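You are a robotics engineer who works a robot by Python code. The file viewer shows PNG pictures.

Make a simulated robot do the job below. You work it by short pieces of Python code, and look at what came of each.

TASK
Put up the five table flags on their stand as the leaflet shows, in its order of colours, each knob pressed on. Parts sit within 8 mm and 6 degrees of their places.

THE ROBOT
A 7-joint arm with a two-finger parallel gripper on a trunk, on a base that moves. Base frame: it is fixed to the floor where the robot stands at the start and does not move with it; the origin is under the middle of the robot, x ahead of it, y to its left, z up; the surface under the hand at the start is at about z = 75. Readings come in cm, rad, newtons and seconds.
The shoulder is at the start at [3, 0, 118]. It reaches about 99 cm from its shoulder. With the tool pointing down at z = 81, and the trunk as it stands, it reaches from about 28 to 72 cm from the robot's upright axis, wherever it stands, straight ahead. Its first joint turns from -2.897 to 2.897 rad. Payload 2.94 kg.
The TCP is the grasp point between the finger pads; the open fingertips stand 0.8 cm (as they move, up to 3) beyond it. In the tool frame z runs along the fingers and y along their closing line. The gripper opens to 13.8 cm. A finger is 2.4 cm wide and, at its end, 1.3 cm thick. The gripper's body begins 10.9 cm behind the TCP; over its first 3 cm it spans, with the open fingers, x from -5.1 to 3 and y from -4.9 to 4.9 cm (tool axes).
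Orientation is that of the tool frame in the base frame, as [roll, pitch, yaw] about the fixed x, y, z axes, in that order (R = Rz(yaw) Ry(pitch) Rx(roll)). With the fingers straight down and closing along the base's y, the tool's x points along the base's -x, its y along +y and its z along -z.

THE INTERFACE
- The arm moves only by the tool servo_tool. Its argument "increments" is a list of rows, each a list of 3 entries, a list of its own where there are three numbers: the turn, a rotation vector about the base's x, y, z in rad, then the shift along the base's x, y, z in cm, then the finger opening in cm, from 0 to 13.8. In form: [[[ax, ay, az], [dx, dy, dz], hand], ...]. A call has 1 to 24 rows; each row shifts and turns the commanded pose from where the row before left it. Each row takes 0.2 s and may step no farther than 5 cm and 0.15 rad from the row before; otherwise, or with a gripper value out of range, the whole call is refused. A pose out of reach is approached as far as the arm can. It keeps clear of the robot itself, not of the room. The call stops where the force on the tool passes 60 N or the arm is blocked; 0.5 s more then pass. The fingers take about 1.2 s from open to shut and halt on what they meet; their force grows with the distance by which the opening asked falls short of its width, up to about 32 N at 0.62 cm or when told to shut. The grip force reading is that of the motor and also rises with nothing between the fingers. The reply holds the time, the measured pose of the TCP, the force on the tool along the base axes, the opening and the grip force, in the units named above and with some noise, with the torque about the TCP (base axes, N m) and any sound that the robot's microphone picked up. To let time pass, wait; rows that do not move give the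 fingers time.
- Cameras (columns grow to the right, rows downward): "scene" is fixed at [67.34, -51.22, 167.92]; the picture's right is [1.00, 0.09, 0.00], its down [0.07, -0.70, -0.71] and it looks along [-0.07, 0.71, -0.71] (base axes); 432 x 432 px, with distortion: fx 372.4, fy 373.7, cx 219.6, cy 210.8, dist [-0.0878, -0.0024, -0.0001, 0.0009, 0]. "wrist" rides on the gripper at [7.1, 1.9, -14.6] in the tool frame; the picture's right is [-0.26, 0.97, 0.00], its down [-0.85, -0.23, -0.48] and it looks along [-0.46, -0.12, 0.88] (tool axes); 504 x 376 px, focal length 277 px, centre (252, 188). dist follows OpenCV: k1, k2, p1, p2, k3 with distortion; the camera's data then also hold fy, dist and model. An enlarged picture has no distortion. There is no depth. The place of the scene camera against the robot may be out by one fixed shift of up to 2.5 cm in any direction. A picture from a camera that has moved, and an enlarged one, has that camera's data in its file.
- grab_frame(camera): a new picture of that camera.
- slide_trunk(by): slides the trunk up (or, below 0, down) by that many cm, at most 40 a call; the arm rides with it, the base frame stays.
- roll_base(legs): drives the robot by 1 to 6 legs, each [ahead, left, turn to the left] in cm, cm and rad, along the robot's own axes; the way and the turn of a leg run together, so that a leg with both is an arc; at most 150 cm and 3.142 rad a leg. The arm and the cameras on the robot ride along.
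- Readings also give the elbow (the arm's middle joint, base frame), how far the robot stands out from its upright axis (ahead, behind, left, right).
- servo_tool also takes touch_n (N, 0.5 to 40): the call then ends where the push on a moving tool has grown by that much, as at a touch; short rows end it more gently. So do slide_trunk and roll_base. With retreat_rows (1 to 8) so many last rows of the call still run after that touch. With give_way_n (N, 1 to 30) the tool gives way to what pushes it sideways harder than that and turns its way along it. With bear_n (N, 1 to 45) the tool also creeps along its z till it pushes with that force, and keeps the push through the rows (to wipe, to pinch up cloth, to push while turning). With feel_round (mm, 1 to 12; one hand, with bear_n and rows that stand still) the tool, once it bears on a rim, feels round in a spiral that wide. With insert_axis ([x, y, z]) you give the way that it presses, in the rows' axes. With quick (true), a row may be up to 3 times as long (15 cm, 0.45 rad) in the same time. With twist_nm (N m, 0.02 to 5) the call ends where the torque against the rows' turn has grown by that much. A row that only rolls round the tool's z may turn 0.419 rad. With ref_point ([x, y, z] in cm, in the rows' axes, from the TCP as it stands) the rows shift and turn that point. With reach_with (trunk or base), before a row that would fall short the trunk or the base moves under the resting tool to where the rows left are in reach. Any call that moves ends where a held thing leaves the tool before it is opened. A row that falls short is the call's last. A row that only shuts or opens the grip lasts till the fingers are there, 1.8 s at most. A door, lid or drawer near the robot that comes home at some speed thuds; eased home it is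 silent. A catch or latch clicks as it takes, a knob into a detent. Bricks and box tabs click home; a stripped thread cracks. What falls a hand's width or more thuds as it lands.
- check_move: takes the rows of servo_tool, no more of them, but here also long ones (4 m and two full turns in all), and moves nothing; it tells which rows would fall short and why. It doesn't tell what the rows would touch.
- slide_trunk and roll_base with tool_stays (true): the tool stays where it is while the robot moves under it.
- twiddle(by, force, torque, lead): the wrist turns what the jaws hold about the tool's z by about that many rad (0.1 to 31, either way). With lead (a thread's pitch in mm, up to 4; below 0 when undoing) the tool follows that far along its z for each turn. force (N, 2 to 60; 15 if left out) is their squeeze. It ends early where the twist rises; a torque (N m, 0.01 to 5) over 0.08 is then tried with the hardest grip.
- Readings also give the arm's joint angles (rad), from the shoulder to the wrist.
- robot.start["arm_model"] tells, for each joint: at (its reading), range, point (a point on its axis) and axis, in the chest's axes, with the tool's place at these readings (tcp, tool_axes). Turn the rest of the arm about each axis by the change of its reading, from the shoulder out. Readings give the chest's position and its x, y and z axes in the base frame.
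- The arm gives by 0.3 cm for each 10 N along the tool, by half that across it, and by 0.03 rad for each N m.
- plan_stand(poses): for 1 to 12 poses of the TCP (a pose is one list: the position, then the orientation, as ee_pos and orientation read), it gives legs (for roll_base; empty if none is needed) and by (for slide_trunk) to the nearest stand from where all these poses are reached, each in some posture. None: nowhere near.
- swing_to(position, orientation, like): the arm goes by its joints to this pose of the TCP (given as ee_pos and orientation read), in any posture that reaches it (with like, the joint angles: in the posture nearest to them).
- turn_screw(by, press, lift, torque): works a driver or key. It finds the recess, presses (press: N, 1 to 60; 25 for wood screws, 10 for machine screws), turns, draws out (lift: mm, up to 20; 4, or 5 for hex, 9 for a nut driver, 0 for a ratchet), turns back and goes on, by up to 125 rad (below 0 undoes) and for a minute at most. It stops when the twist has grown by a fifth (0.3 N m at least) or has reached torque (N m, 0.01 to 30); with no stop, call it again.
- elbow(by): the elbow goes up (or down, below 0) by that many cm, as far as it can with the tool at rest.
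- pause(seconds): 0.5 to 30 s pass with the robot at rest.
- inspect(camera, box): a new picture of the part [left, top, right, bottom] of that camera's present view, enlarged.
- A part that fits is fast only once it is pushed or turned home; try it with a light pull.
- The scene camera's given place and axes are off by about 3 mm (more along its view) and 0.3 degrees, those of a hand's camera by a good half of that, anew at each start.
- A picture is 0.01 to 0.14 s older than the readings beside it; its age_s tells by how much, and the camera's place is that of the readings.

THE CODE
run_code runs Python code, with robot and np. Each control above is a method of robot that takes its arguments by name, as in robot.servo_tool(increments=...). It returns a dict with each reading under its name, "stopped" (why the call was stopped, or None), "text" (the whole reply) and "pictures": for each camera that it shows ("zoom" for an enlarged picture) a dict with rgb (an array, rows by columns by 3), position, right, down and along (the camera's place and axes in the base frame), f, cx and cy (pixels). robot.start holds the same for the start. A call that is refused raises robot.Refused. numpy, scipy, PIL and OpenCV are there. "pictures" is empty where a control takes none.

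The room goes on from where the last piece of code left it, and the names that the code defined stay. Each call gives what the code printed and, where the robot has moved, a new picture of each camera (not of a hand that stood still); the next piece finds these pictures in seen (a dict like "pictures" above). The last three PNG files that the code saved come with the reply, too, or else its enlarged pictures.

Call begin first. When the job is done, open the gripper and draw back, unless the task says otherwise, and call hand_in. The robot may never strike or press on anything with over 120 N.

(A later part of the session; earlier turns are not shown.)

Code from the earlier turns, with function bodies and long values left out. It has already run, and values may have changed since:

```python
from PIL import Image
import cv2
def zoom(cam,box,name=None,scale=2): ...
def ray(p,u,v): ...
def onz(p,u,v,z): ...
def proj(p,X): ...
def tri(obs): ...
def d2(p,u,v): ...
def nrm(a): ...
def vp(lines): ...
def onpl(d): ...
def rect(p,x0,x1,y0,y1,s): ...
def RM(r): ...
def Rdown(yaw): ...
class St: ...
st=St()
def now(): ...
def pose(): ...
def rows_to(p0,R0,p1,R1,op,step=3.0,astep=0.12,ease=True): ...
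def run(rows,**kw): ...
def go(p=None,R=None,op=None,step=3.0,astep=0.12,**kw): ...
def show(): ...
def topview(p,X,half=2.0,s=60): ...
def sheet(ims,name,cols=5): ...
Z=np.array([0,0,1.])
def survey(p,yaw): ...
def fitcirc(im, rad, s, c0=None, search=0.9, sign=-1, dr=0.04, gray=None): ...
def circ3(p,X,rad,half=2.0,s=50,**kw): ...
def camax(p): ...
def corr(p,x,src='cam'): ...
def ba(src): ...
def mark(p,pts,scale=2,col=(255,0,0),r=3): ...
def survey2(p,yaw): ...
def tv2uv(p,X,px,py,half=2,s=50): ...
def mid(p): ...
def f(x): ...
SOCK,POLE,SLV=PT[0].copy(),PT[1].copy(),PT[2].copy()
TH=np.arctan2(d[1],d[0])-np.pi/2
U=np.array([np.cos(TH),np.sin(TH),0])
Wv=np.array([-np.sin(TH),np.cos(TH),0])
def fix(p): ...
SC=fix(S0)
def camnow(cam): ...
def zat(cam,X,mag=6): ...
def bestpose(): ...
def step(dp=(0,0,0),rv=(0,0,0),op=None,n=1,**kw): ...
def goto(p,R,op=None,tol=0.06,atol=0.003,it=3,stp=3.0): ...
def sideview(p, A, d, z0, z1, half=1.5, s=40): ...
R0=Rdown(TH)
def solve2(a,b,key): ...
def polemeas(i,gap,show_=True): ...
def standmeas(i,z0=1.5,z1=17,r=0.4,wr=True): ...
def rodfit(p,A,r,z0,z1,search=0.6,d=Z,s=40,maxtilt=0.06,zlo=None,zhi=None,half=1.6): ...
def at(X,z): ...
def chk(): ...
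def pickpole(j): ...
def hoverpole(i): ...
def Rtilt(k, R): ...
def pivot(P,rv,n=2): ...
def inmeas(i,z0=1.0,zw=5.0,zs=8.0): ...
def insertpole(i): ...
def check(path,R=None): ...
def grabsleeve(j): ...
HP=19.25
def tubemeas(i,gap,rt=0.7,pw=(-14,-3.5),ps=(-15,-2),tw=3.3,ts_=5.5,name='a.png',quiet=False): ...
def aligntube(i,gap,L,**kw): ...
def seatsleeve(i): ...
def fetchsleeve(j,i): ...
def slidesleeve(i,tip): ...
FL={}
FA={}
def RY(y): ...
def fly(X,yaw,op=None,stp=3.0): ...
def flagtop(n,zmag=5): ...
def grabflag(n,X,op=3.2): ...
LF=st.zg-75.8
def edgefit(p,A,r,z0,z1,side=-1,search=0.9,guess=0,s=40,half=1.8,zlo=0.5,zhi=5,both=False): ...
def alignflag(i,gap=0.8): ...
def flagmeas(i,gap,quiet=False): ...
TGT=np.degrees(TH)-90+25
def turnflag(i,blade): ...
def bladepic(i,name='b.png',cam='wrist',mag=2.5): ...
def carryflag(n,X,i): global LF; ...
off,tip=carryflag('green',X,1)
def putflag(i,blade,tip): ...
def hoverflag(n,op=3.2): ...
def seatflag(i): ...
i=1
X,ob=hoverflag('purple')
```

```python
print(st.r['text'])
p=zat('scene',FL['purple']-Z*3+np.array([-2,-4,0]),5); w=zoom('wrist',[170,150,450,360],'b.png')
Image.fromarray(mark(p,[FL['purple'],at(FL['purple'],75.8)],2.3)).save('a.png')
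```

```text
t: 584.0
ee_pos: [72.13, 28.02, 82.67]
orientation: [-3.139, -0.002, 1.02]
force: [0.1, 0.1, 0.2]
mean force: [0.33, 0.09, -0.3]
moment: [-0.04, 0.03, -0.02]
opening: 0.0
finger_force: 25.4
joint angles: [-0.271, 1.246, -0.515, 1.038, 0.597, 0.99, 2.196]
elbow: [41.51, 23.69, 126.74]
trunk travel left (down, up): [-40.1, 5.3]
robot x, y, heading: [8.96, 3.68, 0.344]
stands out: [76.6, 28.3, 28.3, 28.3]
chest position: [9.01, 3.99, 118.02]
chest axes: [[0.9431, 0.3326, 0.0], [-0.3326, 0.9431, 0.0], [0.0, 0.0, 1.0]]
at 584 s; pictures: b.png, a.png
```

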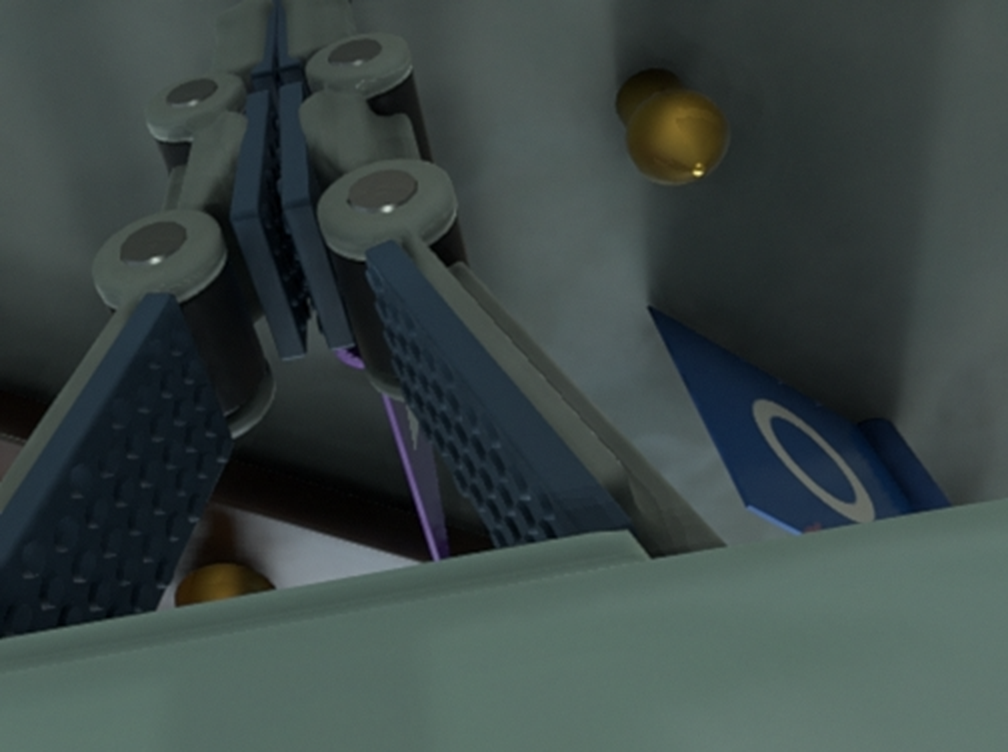

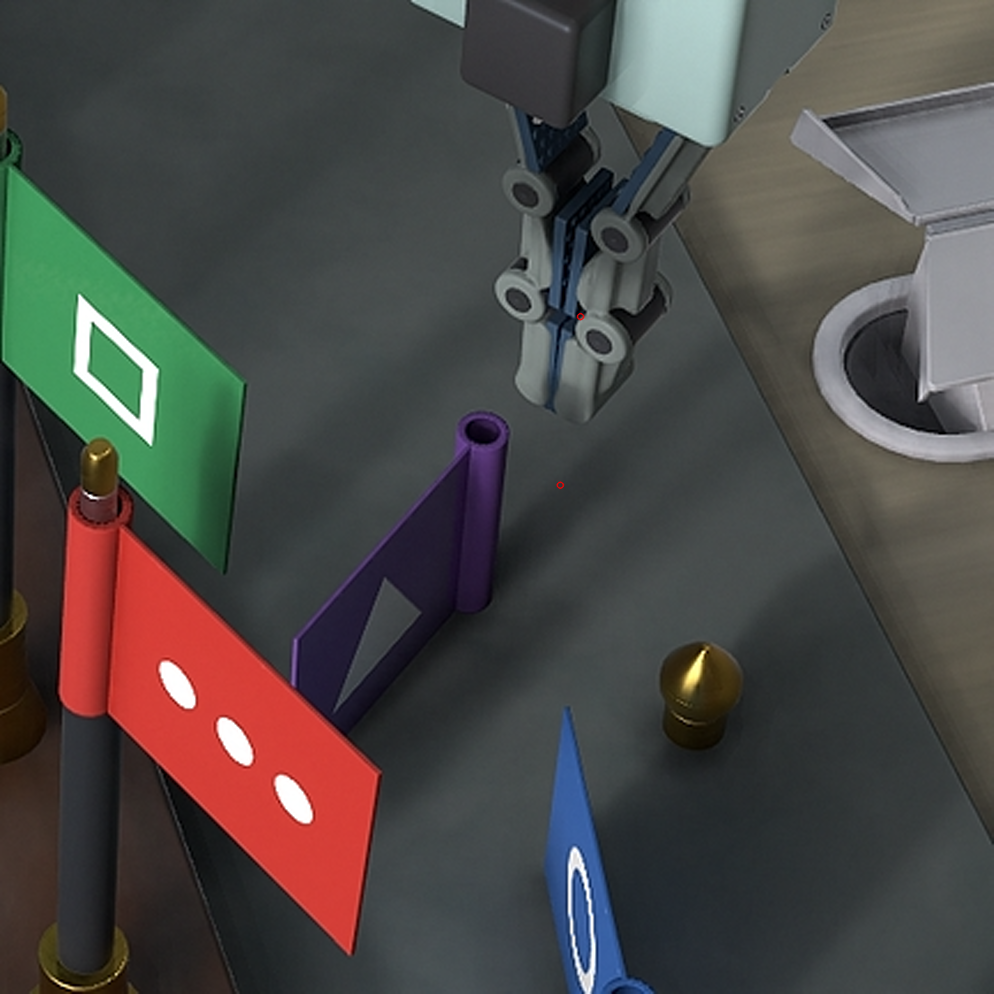

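```python
A_=onz(p,(483+.5)/2.3-.5,(429+.5)/2.3-.5,82.72); B_=onz(p,(297+.5)/2.3-.5,(637+.5)/2.3-.5,82.72)
print(A_,B_,np.linalg.norm(A_-B_),np.degrees(np.arctan2(*(B_-A_)[1::-1])),A_-FL['purple'],'u,w',A_@U,A_@Wv,B_@U,B_@Wv)
FL['purple']=A_; FA['purple']=np.degrees(np.arctan2(*(B_-A_)[1::-1]))
step((0,0,6.5),n=4); step(op=3.2); now()
# where the green blade's tip and the poles would lie in the tool frame at the grasp
Rg=RY(FA['purple']); dT=np.array([np.cos(np.radians(TGT)),np.sin(np.radians(TGT)),0])
for nm,P in dict(greentip=SOCK[1]+dT*9.5,poleB=SOCK[1],poleC=SOCK[2],poleD=SOCK[3]).items(): print(nm,(Rg.T@(P-A_))[:2])
```

```text
[69.588 23.736 82.72 ] [65.09 16.18 82.72] 8.793751314627793 -120.76665796747928 [-2.512 -4.314 -0.08 ] u,w 73.48994103585912 -2.2704983096258062 66.62026954557443 -7.760277521860836
greentip [-14.791   2.075]
poleB [-12.553  -7.157]
poleC [ -6.451 -14.809]
poleD [ -0.332 -22.453]
at 587 s; pictures: scene, wrist
```

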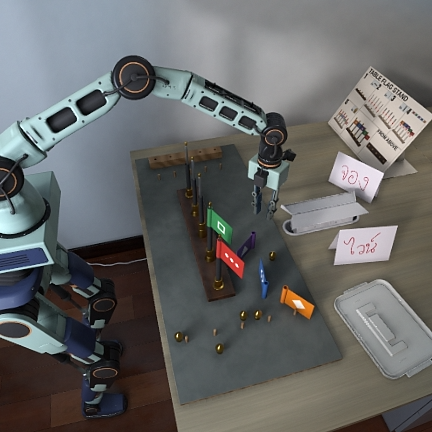

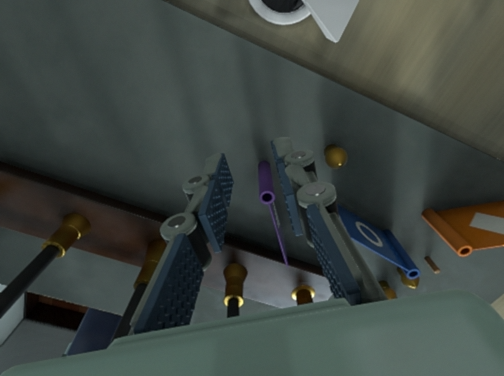

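```python
fly(FL['purple']+Z*6.3,FA['purple'],op=3.2); goto(FL['purple']+Z*6,RY(st.yaw),it=1)
X,ob=flagtop('purple')
goto(at(X,82.6),RY(st.yaw),stp=1.5,it=2); chk()
ims=[]
def snap():
    now(); p,R=pose(); w=zat('wrist',p-Z*1.5,4); ims.append(mark(w,[p+R[:,2]*k for k in (0,3,7)],1,col=(255,255,0))); show()
snap(); step(op=2.1); snap(); step(op=1.65); snap(); step(op=1.2); snap()
sheet(ims,'a.png',2)
```

```text
goto err [-0.056 -0.039  0.087] [0.197 0.064 0.404] it 0
[ 0.035 -0.066  0.   ] 0.468 0.014
[-0.001 -0.076  0.   ] 0.469 0.007
tri [69.602 23.669 82.705] [0.017, 0.017]
goto err [ 0.057 -0.068 -0.097] [ 0.385 -0.126  0.419] it 1
t 593.8 p [69.62 23.65 82.7 ] rpy° [   0.149   -0.401 -121.1  ] F [-0.3, -0.3, -0.6] M [0.01, 0.02, 0.01] op 3.22 ff 0.1 q [-0.26, 1.148, -0.499, 1.264, 0.595, 0.878, 2.084] 
t 594.8 p [69.61 23.65 82.7 ] rpy° [   0.55    0.   -121.1 ] F [0.7, 0.0, -0.6] M [-0.02, 0.04, 0.03] op 2.06 ff 0.0 q [-0.264, 1.143, -0.499, 1.278, 0.599, 0.862, 2.08] 
t 596.0 p [69.61 23.65 82.7 ] rpy° [   0.55    0.   -121.1 ] F [0.3, 0.3, -0.3] M [0.04, 0.01, 0.03] op 1.69 ff 0.0 q [-0.264, 1.143, -0.499, 1.278, 0.599, 0.862, 2.08] 
t 597.1 p [69.61 23.65 82.7 ] rpy° [   0.664    0.    -121.1  ] F [-0.4, -0.2, -0.2] M [0.03, 0.0, -0.02] op 1.39 ff 5.9 q [-0.264, 1.141, -0.499, 1.278, 0.599, 0.862, 2.08]
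at 597 s; pictures: scene, wrist, b.png, a.png
```

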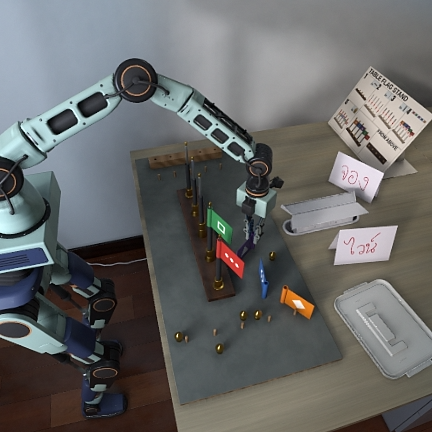

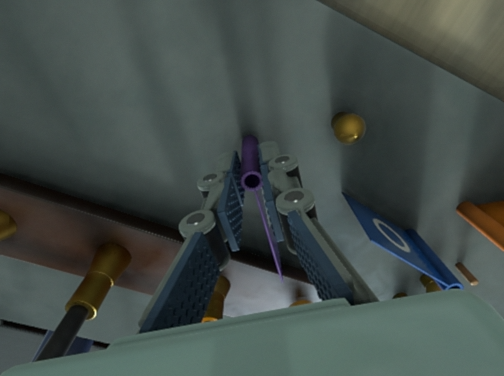

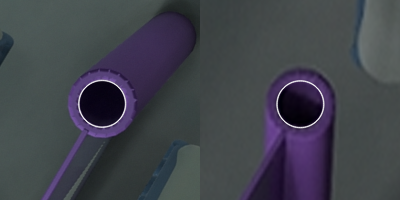

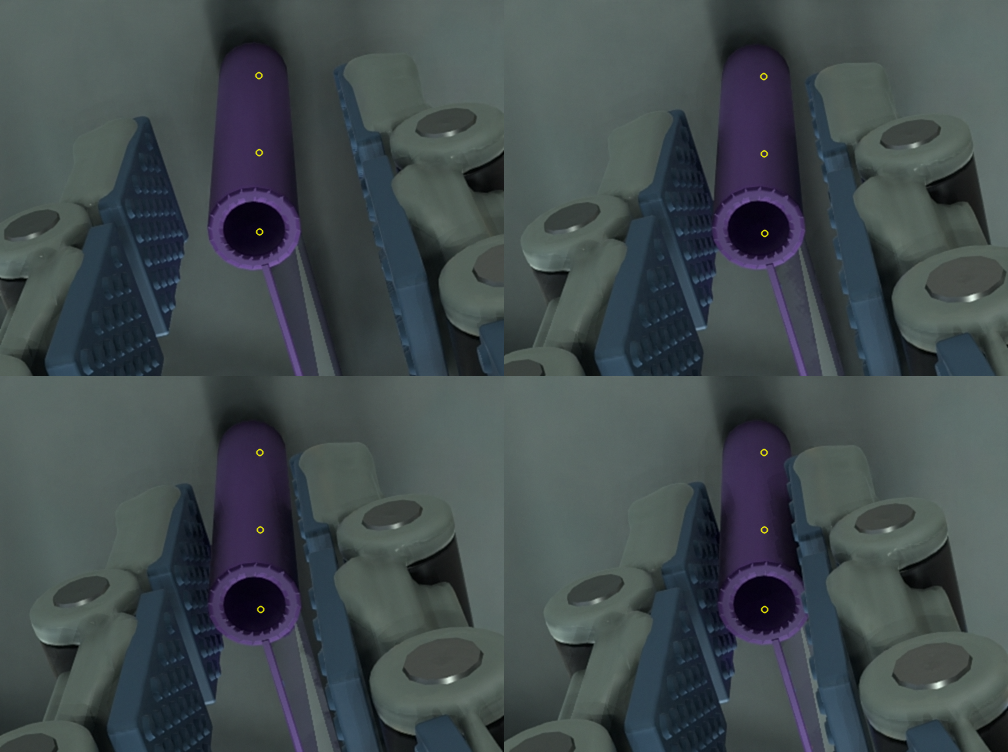

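```python
step(op=0.88); now(); show(); assert 1.2<st.r['opening']<1.55
def liftcarry(i):
    global LF
    st.zg=bestpose()[0][2]
    step((0,0,2.0),n=4,touch_n=8); chk()
    go(at(pose()[0],114),None); chk(); now()
    fly(at(SOCK[i],114),np.degrees(TH))
    LF=st.zg-75.8
    goto(SOCK[i]+Z*(HP+LF+0.8),R0,stp=2,it=1); chk(); show()
    off,tip=alignflag(i)
    p,R=pose(); w=zat('wrist',p+U*4,3); Image.fromarray(topview(w,p+U*4,6,50)).save('b.png')
    return off,tip
off,tip=liftcarry(2)
```

```text
t 598.3 p [69.61 23.65 82.69] rpy° [   0.55    0.   -121.1 ] F [-1.6, -0.7, -1.3] M [0.02, 0.01, -0.01] op 1.39 ff 18.9 q [-0.264, 1.143, -0.499, 1.278, 0.599, 0.862, 2.08] 
goto err [0.033 0.07  0.041] [-0.25  -0.17  -0.202] it 0
t 610.5 p [ 53.52  25.82 110.61] rpy° [ 0.435  0.115 20.832] F [0.3, 0.2, -0.1] M [-0.01, 0.0, 0.0] op 1.39 ff 18.6 q [-0.258, 0.312, -0.169, 1.756, 0.066, 1.08, 0.04] 
wrist pole o -0.036 k 0.0026 r 0.393 sc 1.43 | tube o 0.021 sc 41.7
scene pole o -0.056 k -0.0023 r 0.391 sc 1.50 | tube o -0.149 sc 36.0
tip [-0.062  0.029  0.   ] tilt° [-0.106 -0.16   0.   ] tube-tip [-0.083 -0.067  0.   ]
tip [-0.061  0.034  0.   ] tilt° [-0.082 -0.132  0.   ] tube-tip [-0.09  -0.067  0.   ]
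tip [-0.074  0.097  0.   ] tilt° [-0.113 -0.047  0.   ] tube-tip [-0.003  0.041  0.   ]
at 612 s; pictures: scene, wrist, a.png, b.png
```

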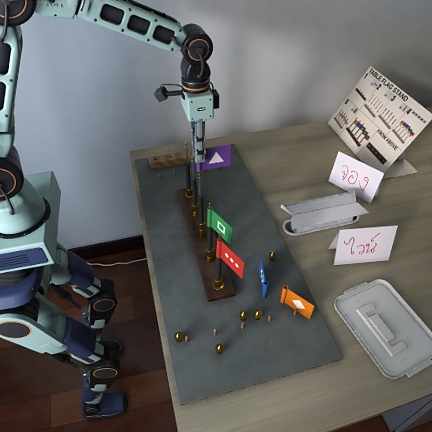

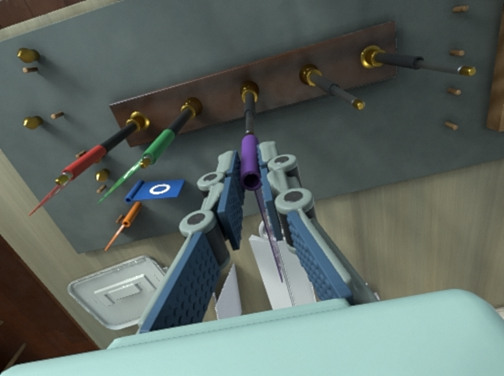

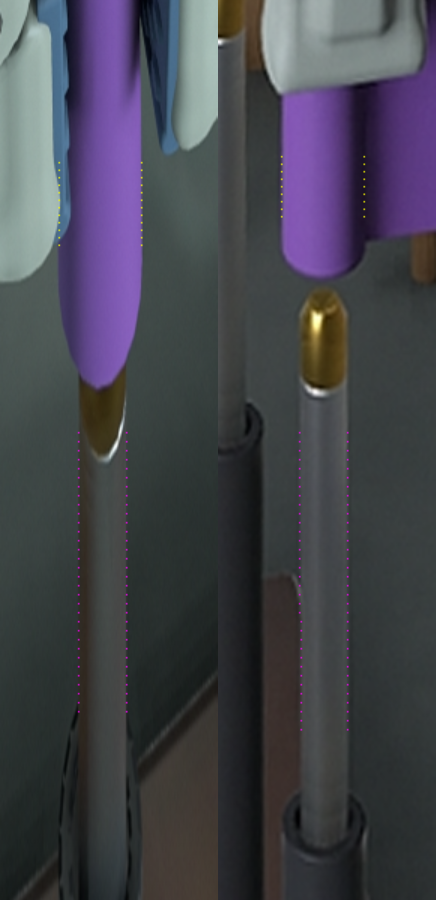

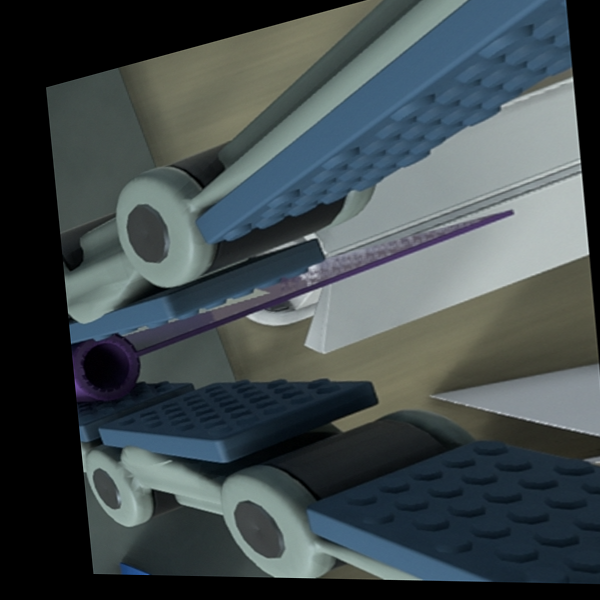

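```python
putflag(2,20.8,tip)
X,ob=hoverflag('blue',op=2.7)
Rg=RY(FA['blue'])
for nm,P in dict(redtip=SOCK[0]+dT*9.5,greentip=SOCK[1]+dT*9.5,poleA=SOCK[0],orange=FL['orange']).items(): print(nm,(Rg.T@(P-X))[:2])
```

```text
t 615.9 p [ 53.62  25.75 106.55] rpy° [ 0.435  0.115 20.832] F [0.0, -0.7, -0.5] M [0.01, -0.01, -0.02] op 1.39 ff 18.7 q [-0.286, 0.365, -0.204, 1.808, 0.096, 0.979, 0.017] 
t 619.3 p [ 53.61  25.77 106.58] rpy° [  0.378   0.115 -44.266] F [0.5, 0.2, 0.0] M [0.03, 0.01, 0.03] op 1.39 ff 18.5 q [-0.452, 0.377, -0.407, 1.815, 0.182, 0.979, 1.082] 
STOP: stopped in row 9: the force on the tool changed by as much as was asked; the commanded pose now lies on the row's line, as far along as the tool got
flag over sleeve -0.03552678860036451
t 625.8 p [ 53.59  25.83 101.12] rpy° [  0.378   0.115 -44.266] F [-0.2, 0.1, 1.2] M [0.02, -0.02, -0.01] op 1.39 ff 18.8 q [-0.426, 0.461, -0.377, 1.874, 0.227, 0.841, 1.045] 
goto err [-0.025 -0.12   0.082] [ 0.296  0.21  -0.13 ] it 0
t 639.1 p [73.51  6.11 88.73] rpy° [ -0.091   0.344 100.989] F [0.2, 0.1, 0.0] M [-0.03, -0.03, 0.01] op 2.73 ff 0.0 q [0.326, 0.993, 0.012, 1.241, -0.017, 0.906, -1.733] 
[-0.047  0.022  0.   ] 0.466 0.014
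[-0.059 -0.019  0.   ] 0.468 0.009
tri [73.553  5.965 82.682] [0.003, 0.003]
redtip [3.894 7.152]
greentip [-5.756  8.826]
poleA [-3.907 12.574]
orange [ 1.961 -4.865]
at 639 s; pictures: scene, wrist, c.png, b.png
```

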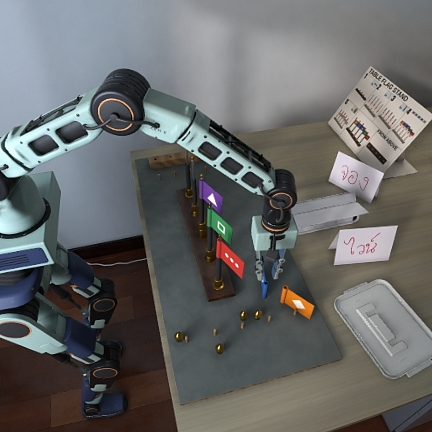

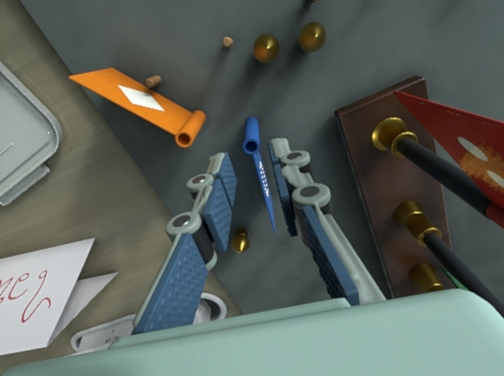

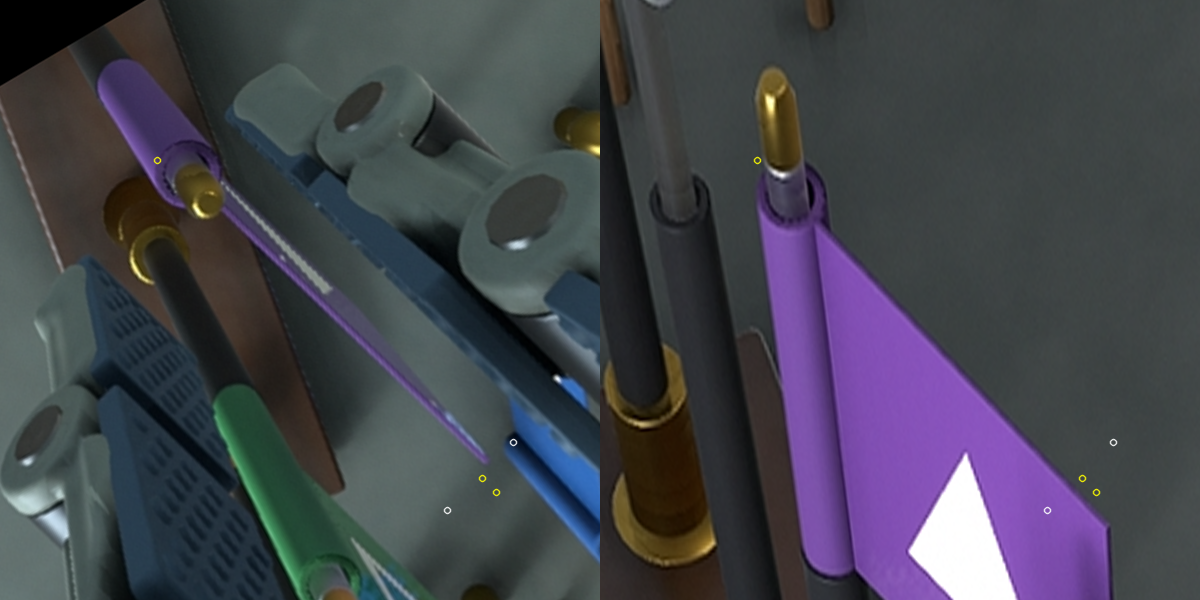

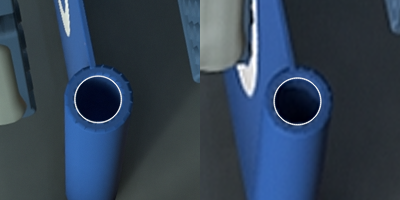

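```python
def softgrab(X):
    goto(at(X,82.65),RY(st.yaw),stp=1.0,it=2); chk()
    step(op=2.1); step(op=1.65); step(op=1.2); now(); show(); assert 1.3<st.r['opening']<1.55
    step(op=0.88); now(); show(); assert 1.2<st.r['opening']<1.55
softgrab(X); off,tip=liftcarry(3)
```

```text
goto err [-0.054 -0.041  0.01 ] [-0.11  -0.037  0.15 ] it 1
t 645.7 p [73.51  6.01 82.66] rpy° [  0.091  -0.057 101.218] F [0.3, -1.0, 0.4] M [0.04, 0.03, 0.0] op 1.39 ff 8.8 q [0.333, 1.107, 0.021, 1.211, -0.023, 0.826, -1.737] 
t 646.8 p [73.51  6.01 82.66] rpy° [  0.091  -0.057 101.218] F [0.4, -0.2, 0.7] M [-0.01, -0.02, -0.01] op 1.39 ff 19.5 q [0.333, 1.107, 0.021, 1.211, -0.023, 0.826, -1.737] 
goto err [-0.098 -0.003  0.083] [0.067 0.33  0.155] it 0
t 657.3 p [ 50.25  34.95 109.  ] rpy° [-0.149 -0.229 20.546] F [0.9, -0.2, -0.4] M [-0.01, 0.0, 0.03] op 1.39 ff 19.2 q [-0.429, 0.377, -0.131, 1.703, 0.051, 1.059, 0.265] 
wrist pole o 0.010 k -0.0002 r 0.396 sc 1.36 | tube o -0.013 sc 43.9
scene pole o -0.041 k -0.0057 r 0.397 sc 1.22 | tube o -0.020 sc 18.7
tip [-0.039 -0.013  0.   ] tilt° [-0.332 -0.014  0.   ] tube-tip [0.017 0.024 0.   ]
at 657 s; pictures: scene, wrist, a.png, b.png
```

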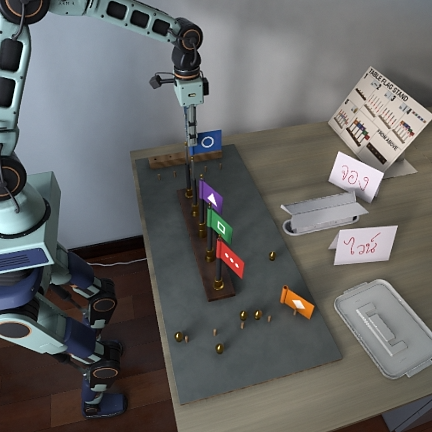

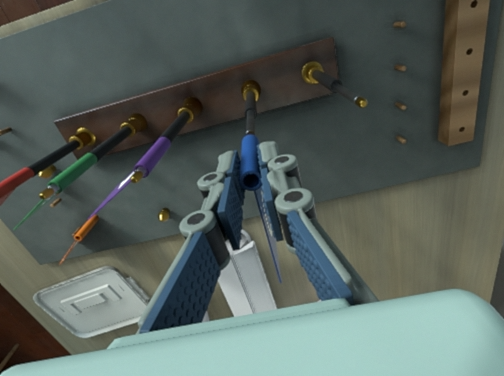

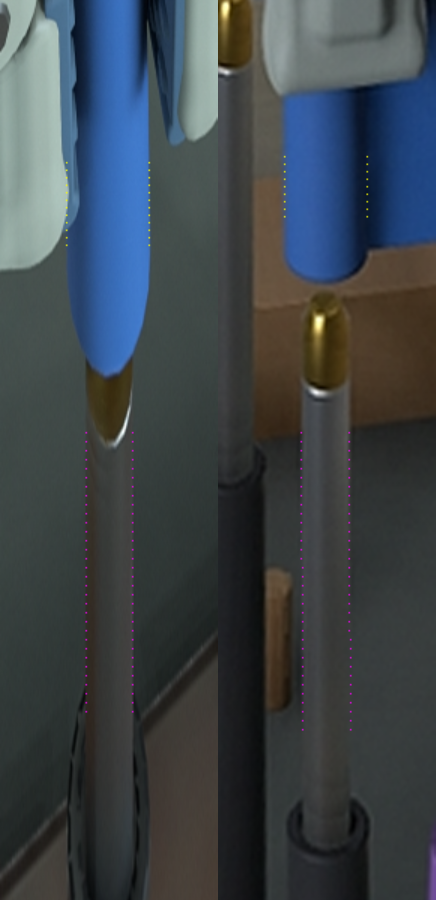

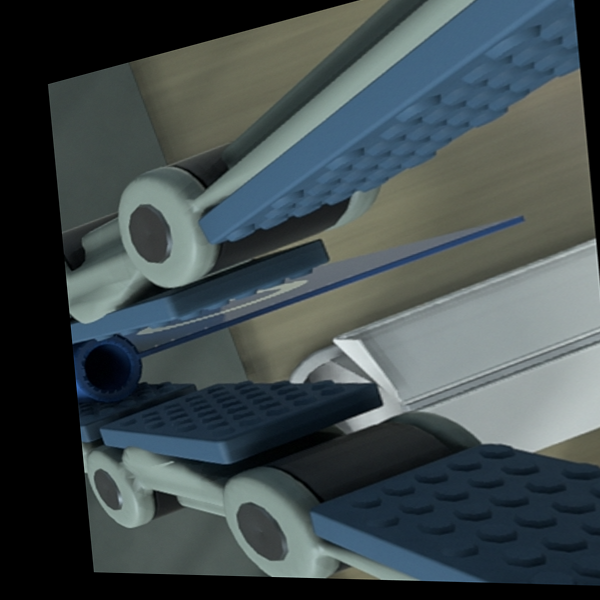

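```python
putflag(3,19.9,tip)
X,ob=hoverflag('orange',op=3.0)
```

```text
t 660.8 p [ 50.27  34.97 105.01] rpy° [-0.149 -0.229 20.546] F [0.5, 0.0, -2.0] M [0.0, 0.04, 0.01] op 1.39 ff 18.8 q [-0.424, 0.428, -0.124, 1.754, 0.058, 0.96, 0.258] 
t 664.2 p [ 50.28  34.98 105.  ] rpy° [ -0.149   0.    -43.808] F [0.4, -0.2, -0.1] M [0.0, 0.01, -0.01] op 1.39 ff 19.4 q [-0.592, 0.449, -0.342, 1.745, 0.175, 0.979, 1.286] 
STOP: stopped in row 8: the force on the tool changed by as much as was asked; the commanded pose now lies on the row's line, as far along as the tool got
flag over sleeve -0.15690671744359008
t 670.8 p [50.08 35.03 99.47] rpy° [ -0.149   0.    -43.808] F [0.0, 0.1, -0.7] M [0.03, -0.01, 0.01] op 1.39 ff 18.9 q [-0.572, 0.529, -0.318, 1.801, 0.209, 0.846, 1.26] 
goto err [-0.053 -0.078 -0.003] [0.236 0.204 0.099] it 0
t 681.7 p [78.79  5.04 88.87] rpy° [  0.034  -0.344 -34.755] F [-0.6, -0.1, -0.1] M [-0.01, 0.02, -0.01] op 3.03 ff 0.0 q [0.215, 1.175, -0.291, 0.899, 0.302, 1.1, 0.476] 
[0.081 0.064 0.   ] 0.471 0.013
[-0.014 -0.225  0.   ] 0.457 0.028
tri [78.787  4.932 82.518] [0.059, 0.059]
at 682 s; pictures: scene, wrist, c.png, b.png
```

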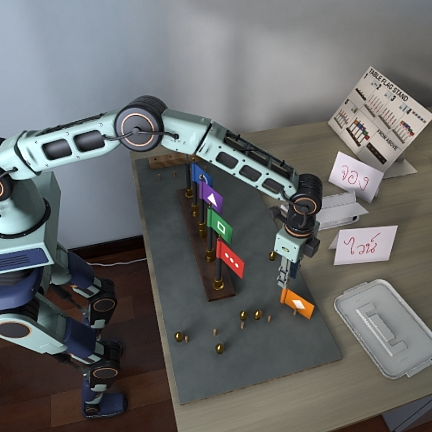

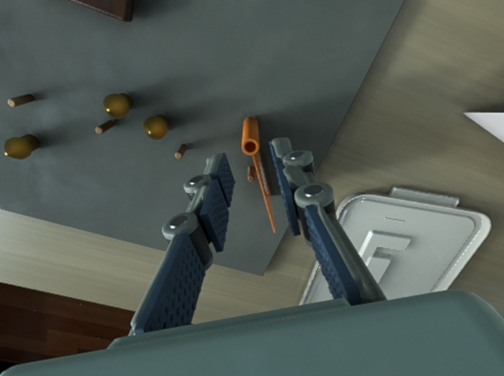

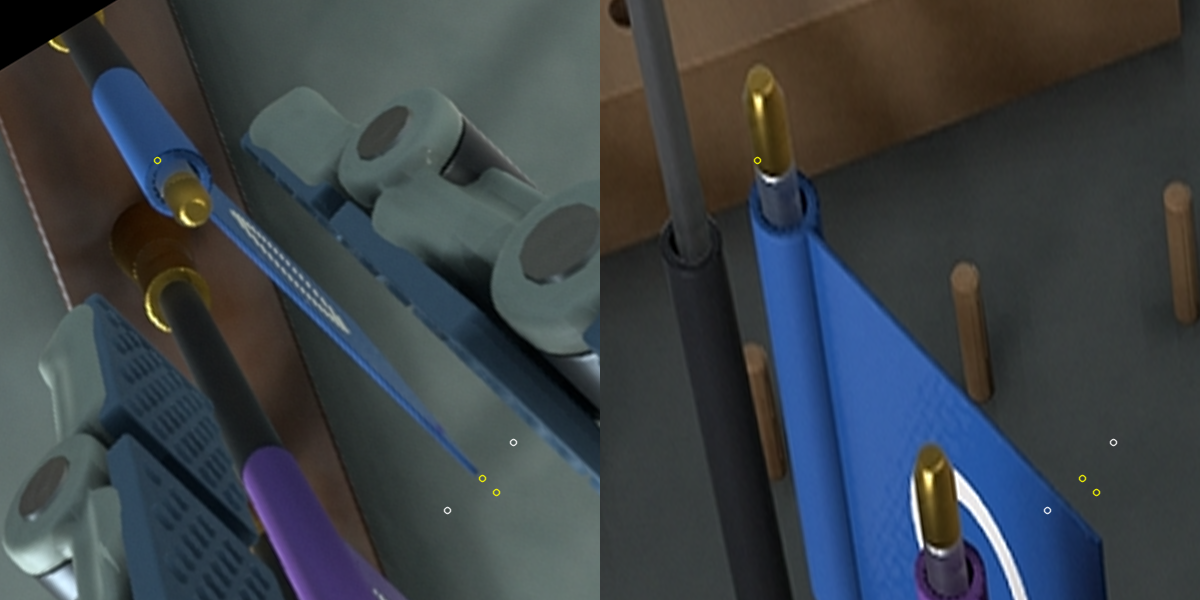

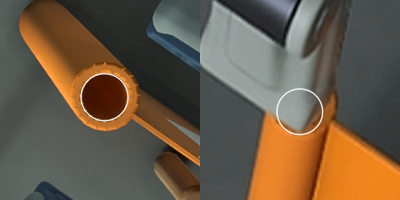

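```python
X=onz(*ob[0],82.7); print(X)
softgrab(X); off,tip=liftcarry(4)
```

```text
[78.805  4.985 82.7  ]
goto err [-0.003  0.045 -0.15 ] [-0.112 -0.042 -0.378] it 1
t 688.6 p [78.87  4.94 82.71] rpy° [  0.149   0.057 -34.182] F [0.1, -0.3, -0.9] M [0.0, -0.01, -0.03] op 1.41 ff 8.2 q [0.216, 1.288, -0.309, 0.846, 0.347, 1.047, 0.452] 
t 689.7 p [78.86  4.94 82.7 ] rpy° [  0.149   0.057 -34.182] F [0.2, -0.5, 0.2] M [0.0, -0.01, 0.0] op 1.41 ff 19.0 q [0.218, 1.288, -0.309, 0.846, 0.347, 1.047, 0.452] 
goto err [-0.066 -0.094  0.102] [ 0.406  0.286 -0.153] it 0
t 700.9 p [ 46.77  44.2  107.76] rpy° [-0.435 -0.115 20.775] F [-0.1, 0.1, -0.4] M [0.01, -0.01, 0.01] op 1.41 ff 18.8 q [-0.562, 0.49, -0.073, 1.56, 0.03, 1.094, 0.457] 
wrist pole o -0.102 k 0.0012 r 0.395 sc 1.08 | tube o -0.105 sc 58.5
scene pole o -0.046 k -0.0003 r 0.393 sc 1.36 | tube o -0.022 sc 19.4
tip [-0.067  0.098  0.   ] tilt° [-0.001 -0.068  0.   ] tube-tip [0.024 0.005 0.   ]
at 701 s; pictures: scene, wrist, a.png, b.png
```

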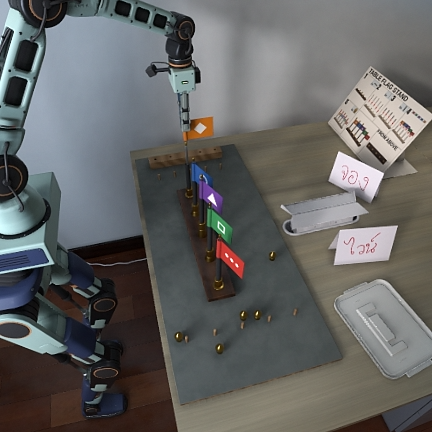

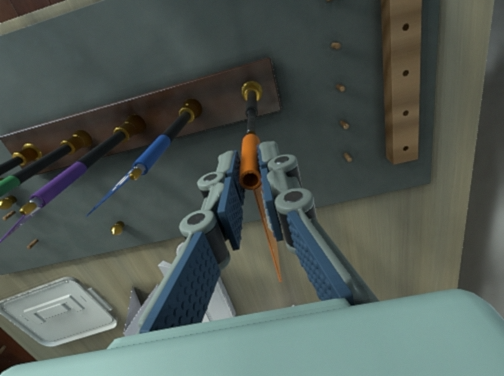

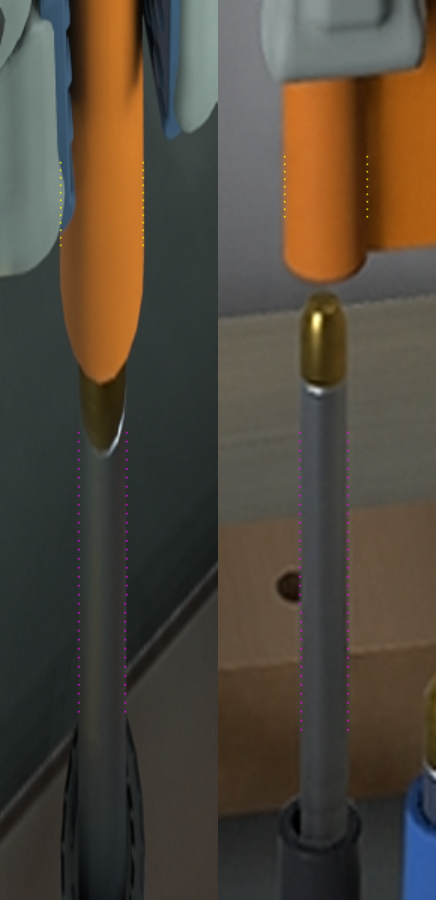

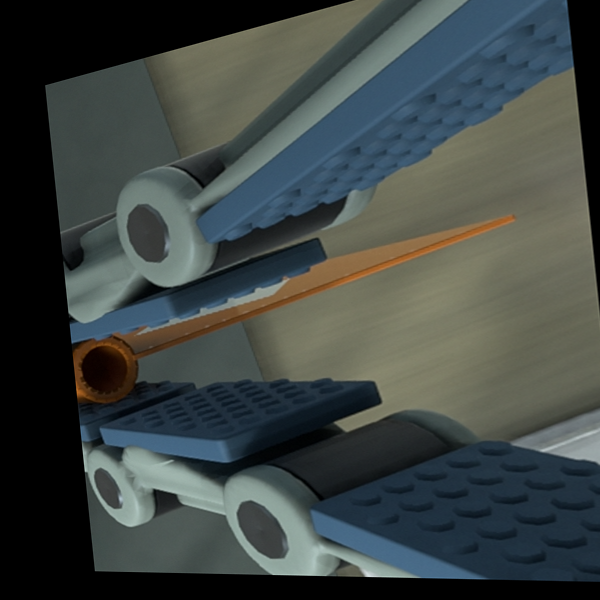

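```python
putflag(4,20.4,tip)
KN0=[onz(SC,u,v,75.8) for u,v in[(179,341),(219,353),(242.5,319),(257,319),(272,260)]]
ims=[];KZ=[]
for X in KN0:
    p=zat('scene',X+Z*2,10); KZ.append(p); im,e,ts,xs=sideview(p,X,Z,-2,6,half=2.5,s=60); im=im.copy()
    for t_ in range(-1,6): cv2.line(im,(0,int((6-t_)*60)),(20,int((6-t_)*60)),(255,255,255),1)
    cv2.line(im,(150,0),(150,30),(255,255,255),1); ims.append(im); print(X,X@U,X@Wv)
sheet(ims,'a.png')
```

```text
t 704.5 p [ 46.72  44.23 103.65] rpy° [-0.435 -0.115 20.89 ] F [0.1, -0.1, 0.4] M [-0.02, 0.0, -0.01] op 1.41 ff 19.4 q [-0.559, 0.539, -0.07, 1.606, 0.033, 0.998, 0.456] 
t 708.0 p [ 46.72  44.23 103.69] rpy° [ -0.091  -0.172 -44.152] F [0.1, -0.4, -0.8] M [0.0, 0.0, -0.03] op 1.41 ff 18.9 q [-0.745, 0.562, -0.33, 1.607, 0.202, 1.009, 1.463] 
STOP: stopped in row 8: the force on the tool changed by as much as was asked; the commanded pose now lies on the row's line, as far along as the tool got
flag over sleeve -0.09357421414431144
t 714.6 p [46.66 44.12 98.27] rpy° [ -0.32    0.057 -44.037] F [1.0, -0.7, 0.1] M [0.0, 0.02, 0.0] op 1.41 ff 19.2 q [-0.724, 0.637, -0.305, 1.655, 0.232, 0.89, 1.435] 
[51.878 -9.476 75.8  ] 45.22476724379238 -27.126373845946862
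[ 62.501 -11.671  75.8  ] 54.396606398494406 -32.918760702606576
[67.911 -1.539 75.8  ] 63.02598214418347 -25.338754220325
[71.818 -1.18  75.8  ] 66.8087968604701 -26.37708952815413
[75.884 19.283 75.8  ] 77.81570680906354 -8.654660689030212
at 719 s; pictures: scene, wrist, c.png, a.png
```

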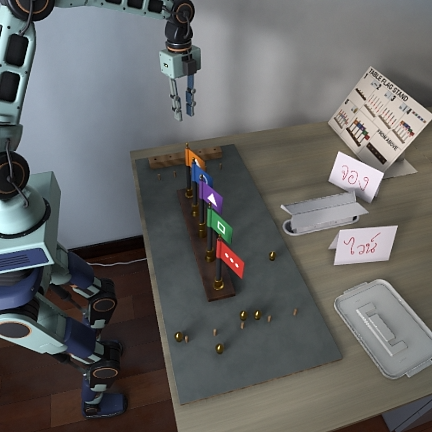

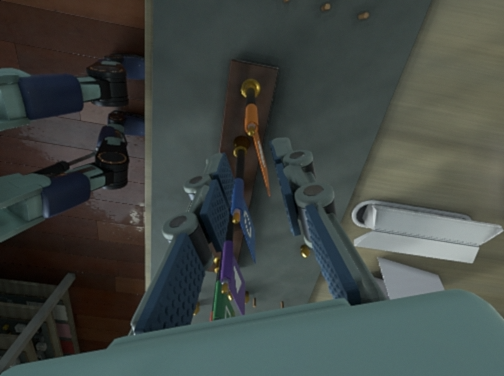

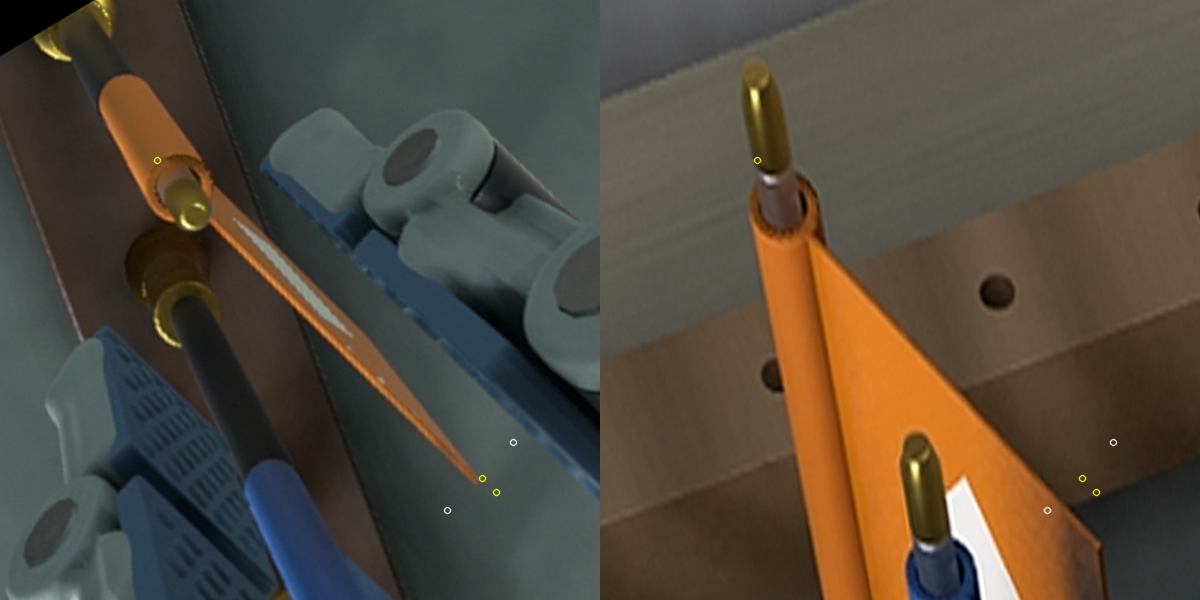

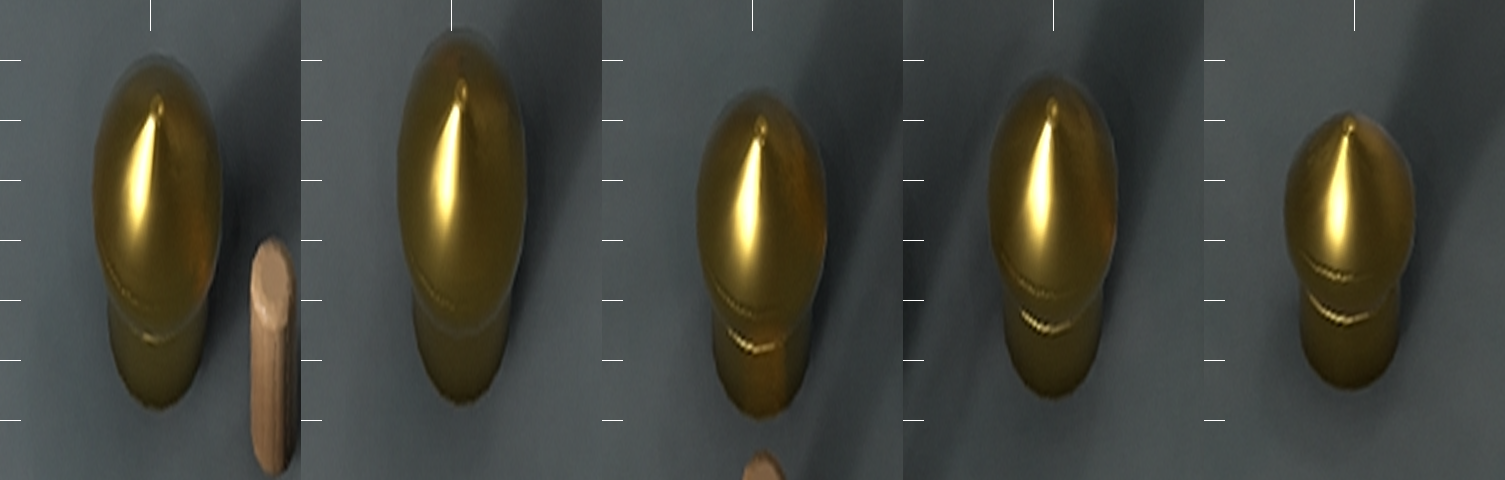

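```python
fly(at(pose()[0],113),st.yaw)
fly(np.array([66,-9,113.]),np.degrees(TH),op=13.8)
fly(np.array([68,-10,106.]),np.degrees(TH)); now(); show()
Cc=np.array([67,-5,78.2]); w=zat('wrist',Cc,1.6); s_=zat('scene',Cc,3)
WK,SK=w,s_
sheet([topview(w,Cc,18,25),topview(s_,Cc,18,25)],'a.png')
```

```text
t 726.3 p [ 68.06 -10.01 106.1 ] rpy° [-0.034 -0.172 20.718] F [-0.4, -0.1, 0.4] M [-0.01, 0.01, 0.03] op 13.78 ff 0.1 q [0.379, 0.684, -0.356, 1.33, 0.243, 1.168, -0.778]
at 726 s; pictures: scene, wrist, a.png
```

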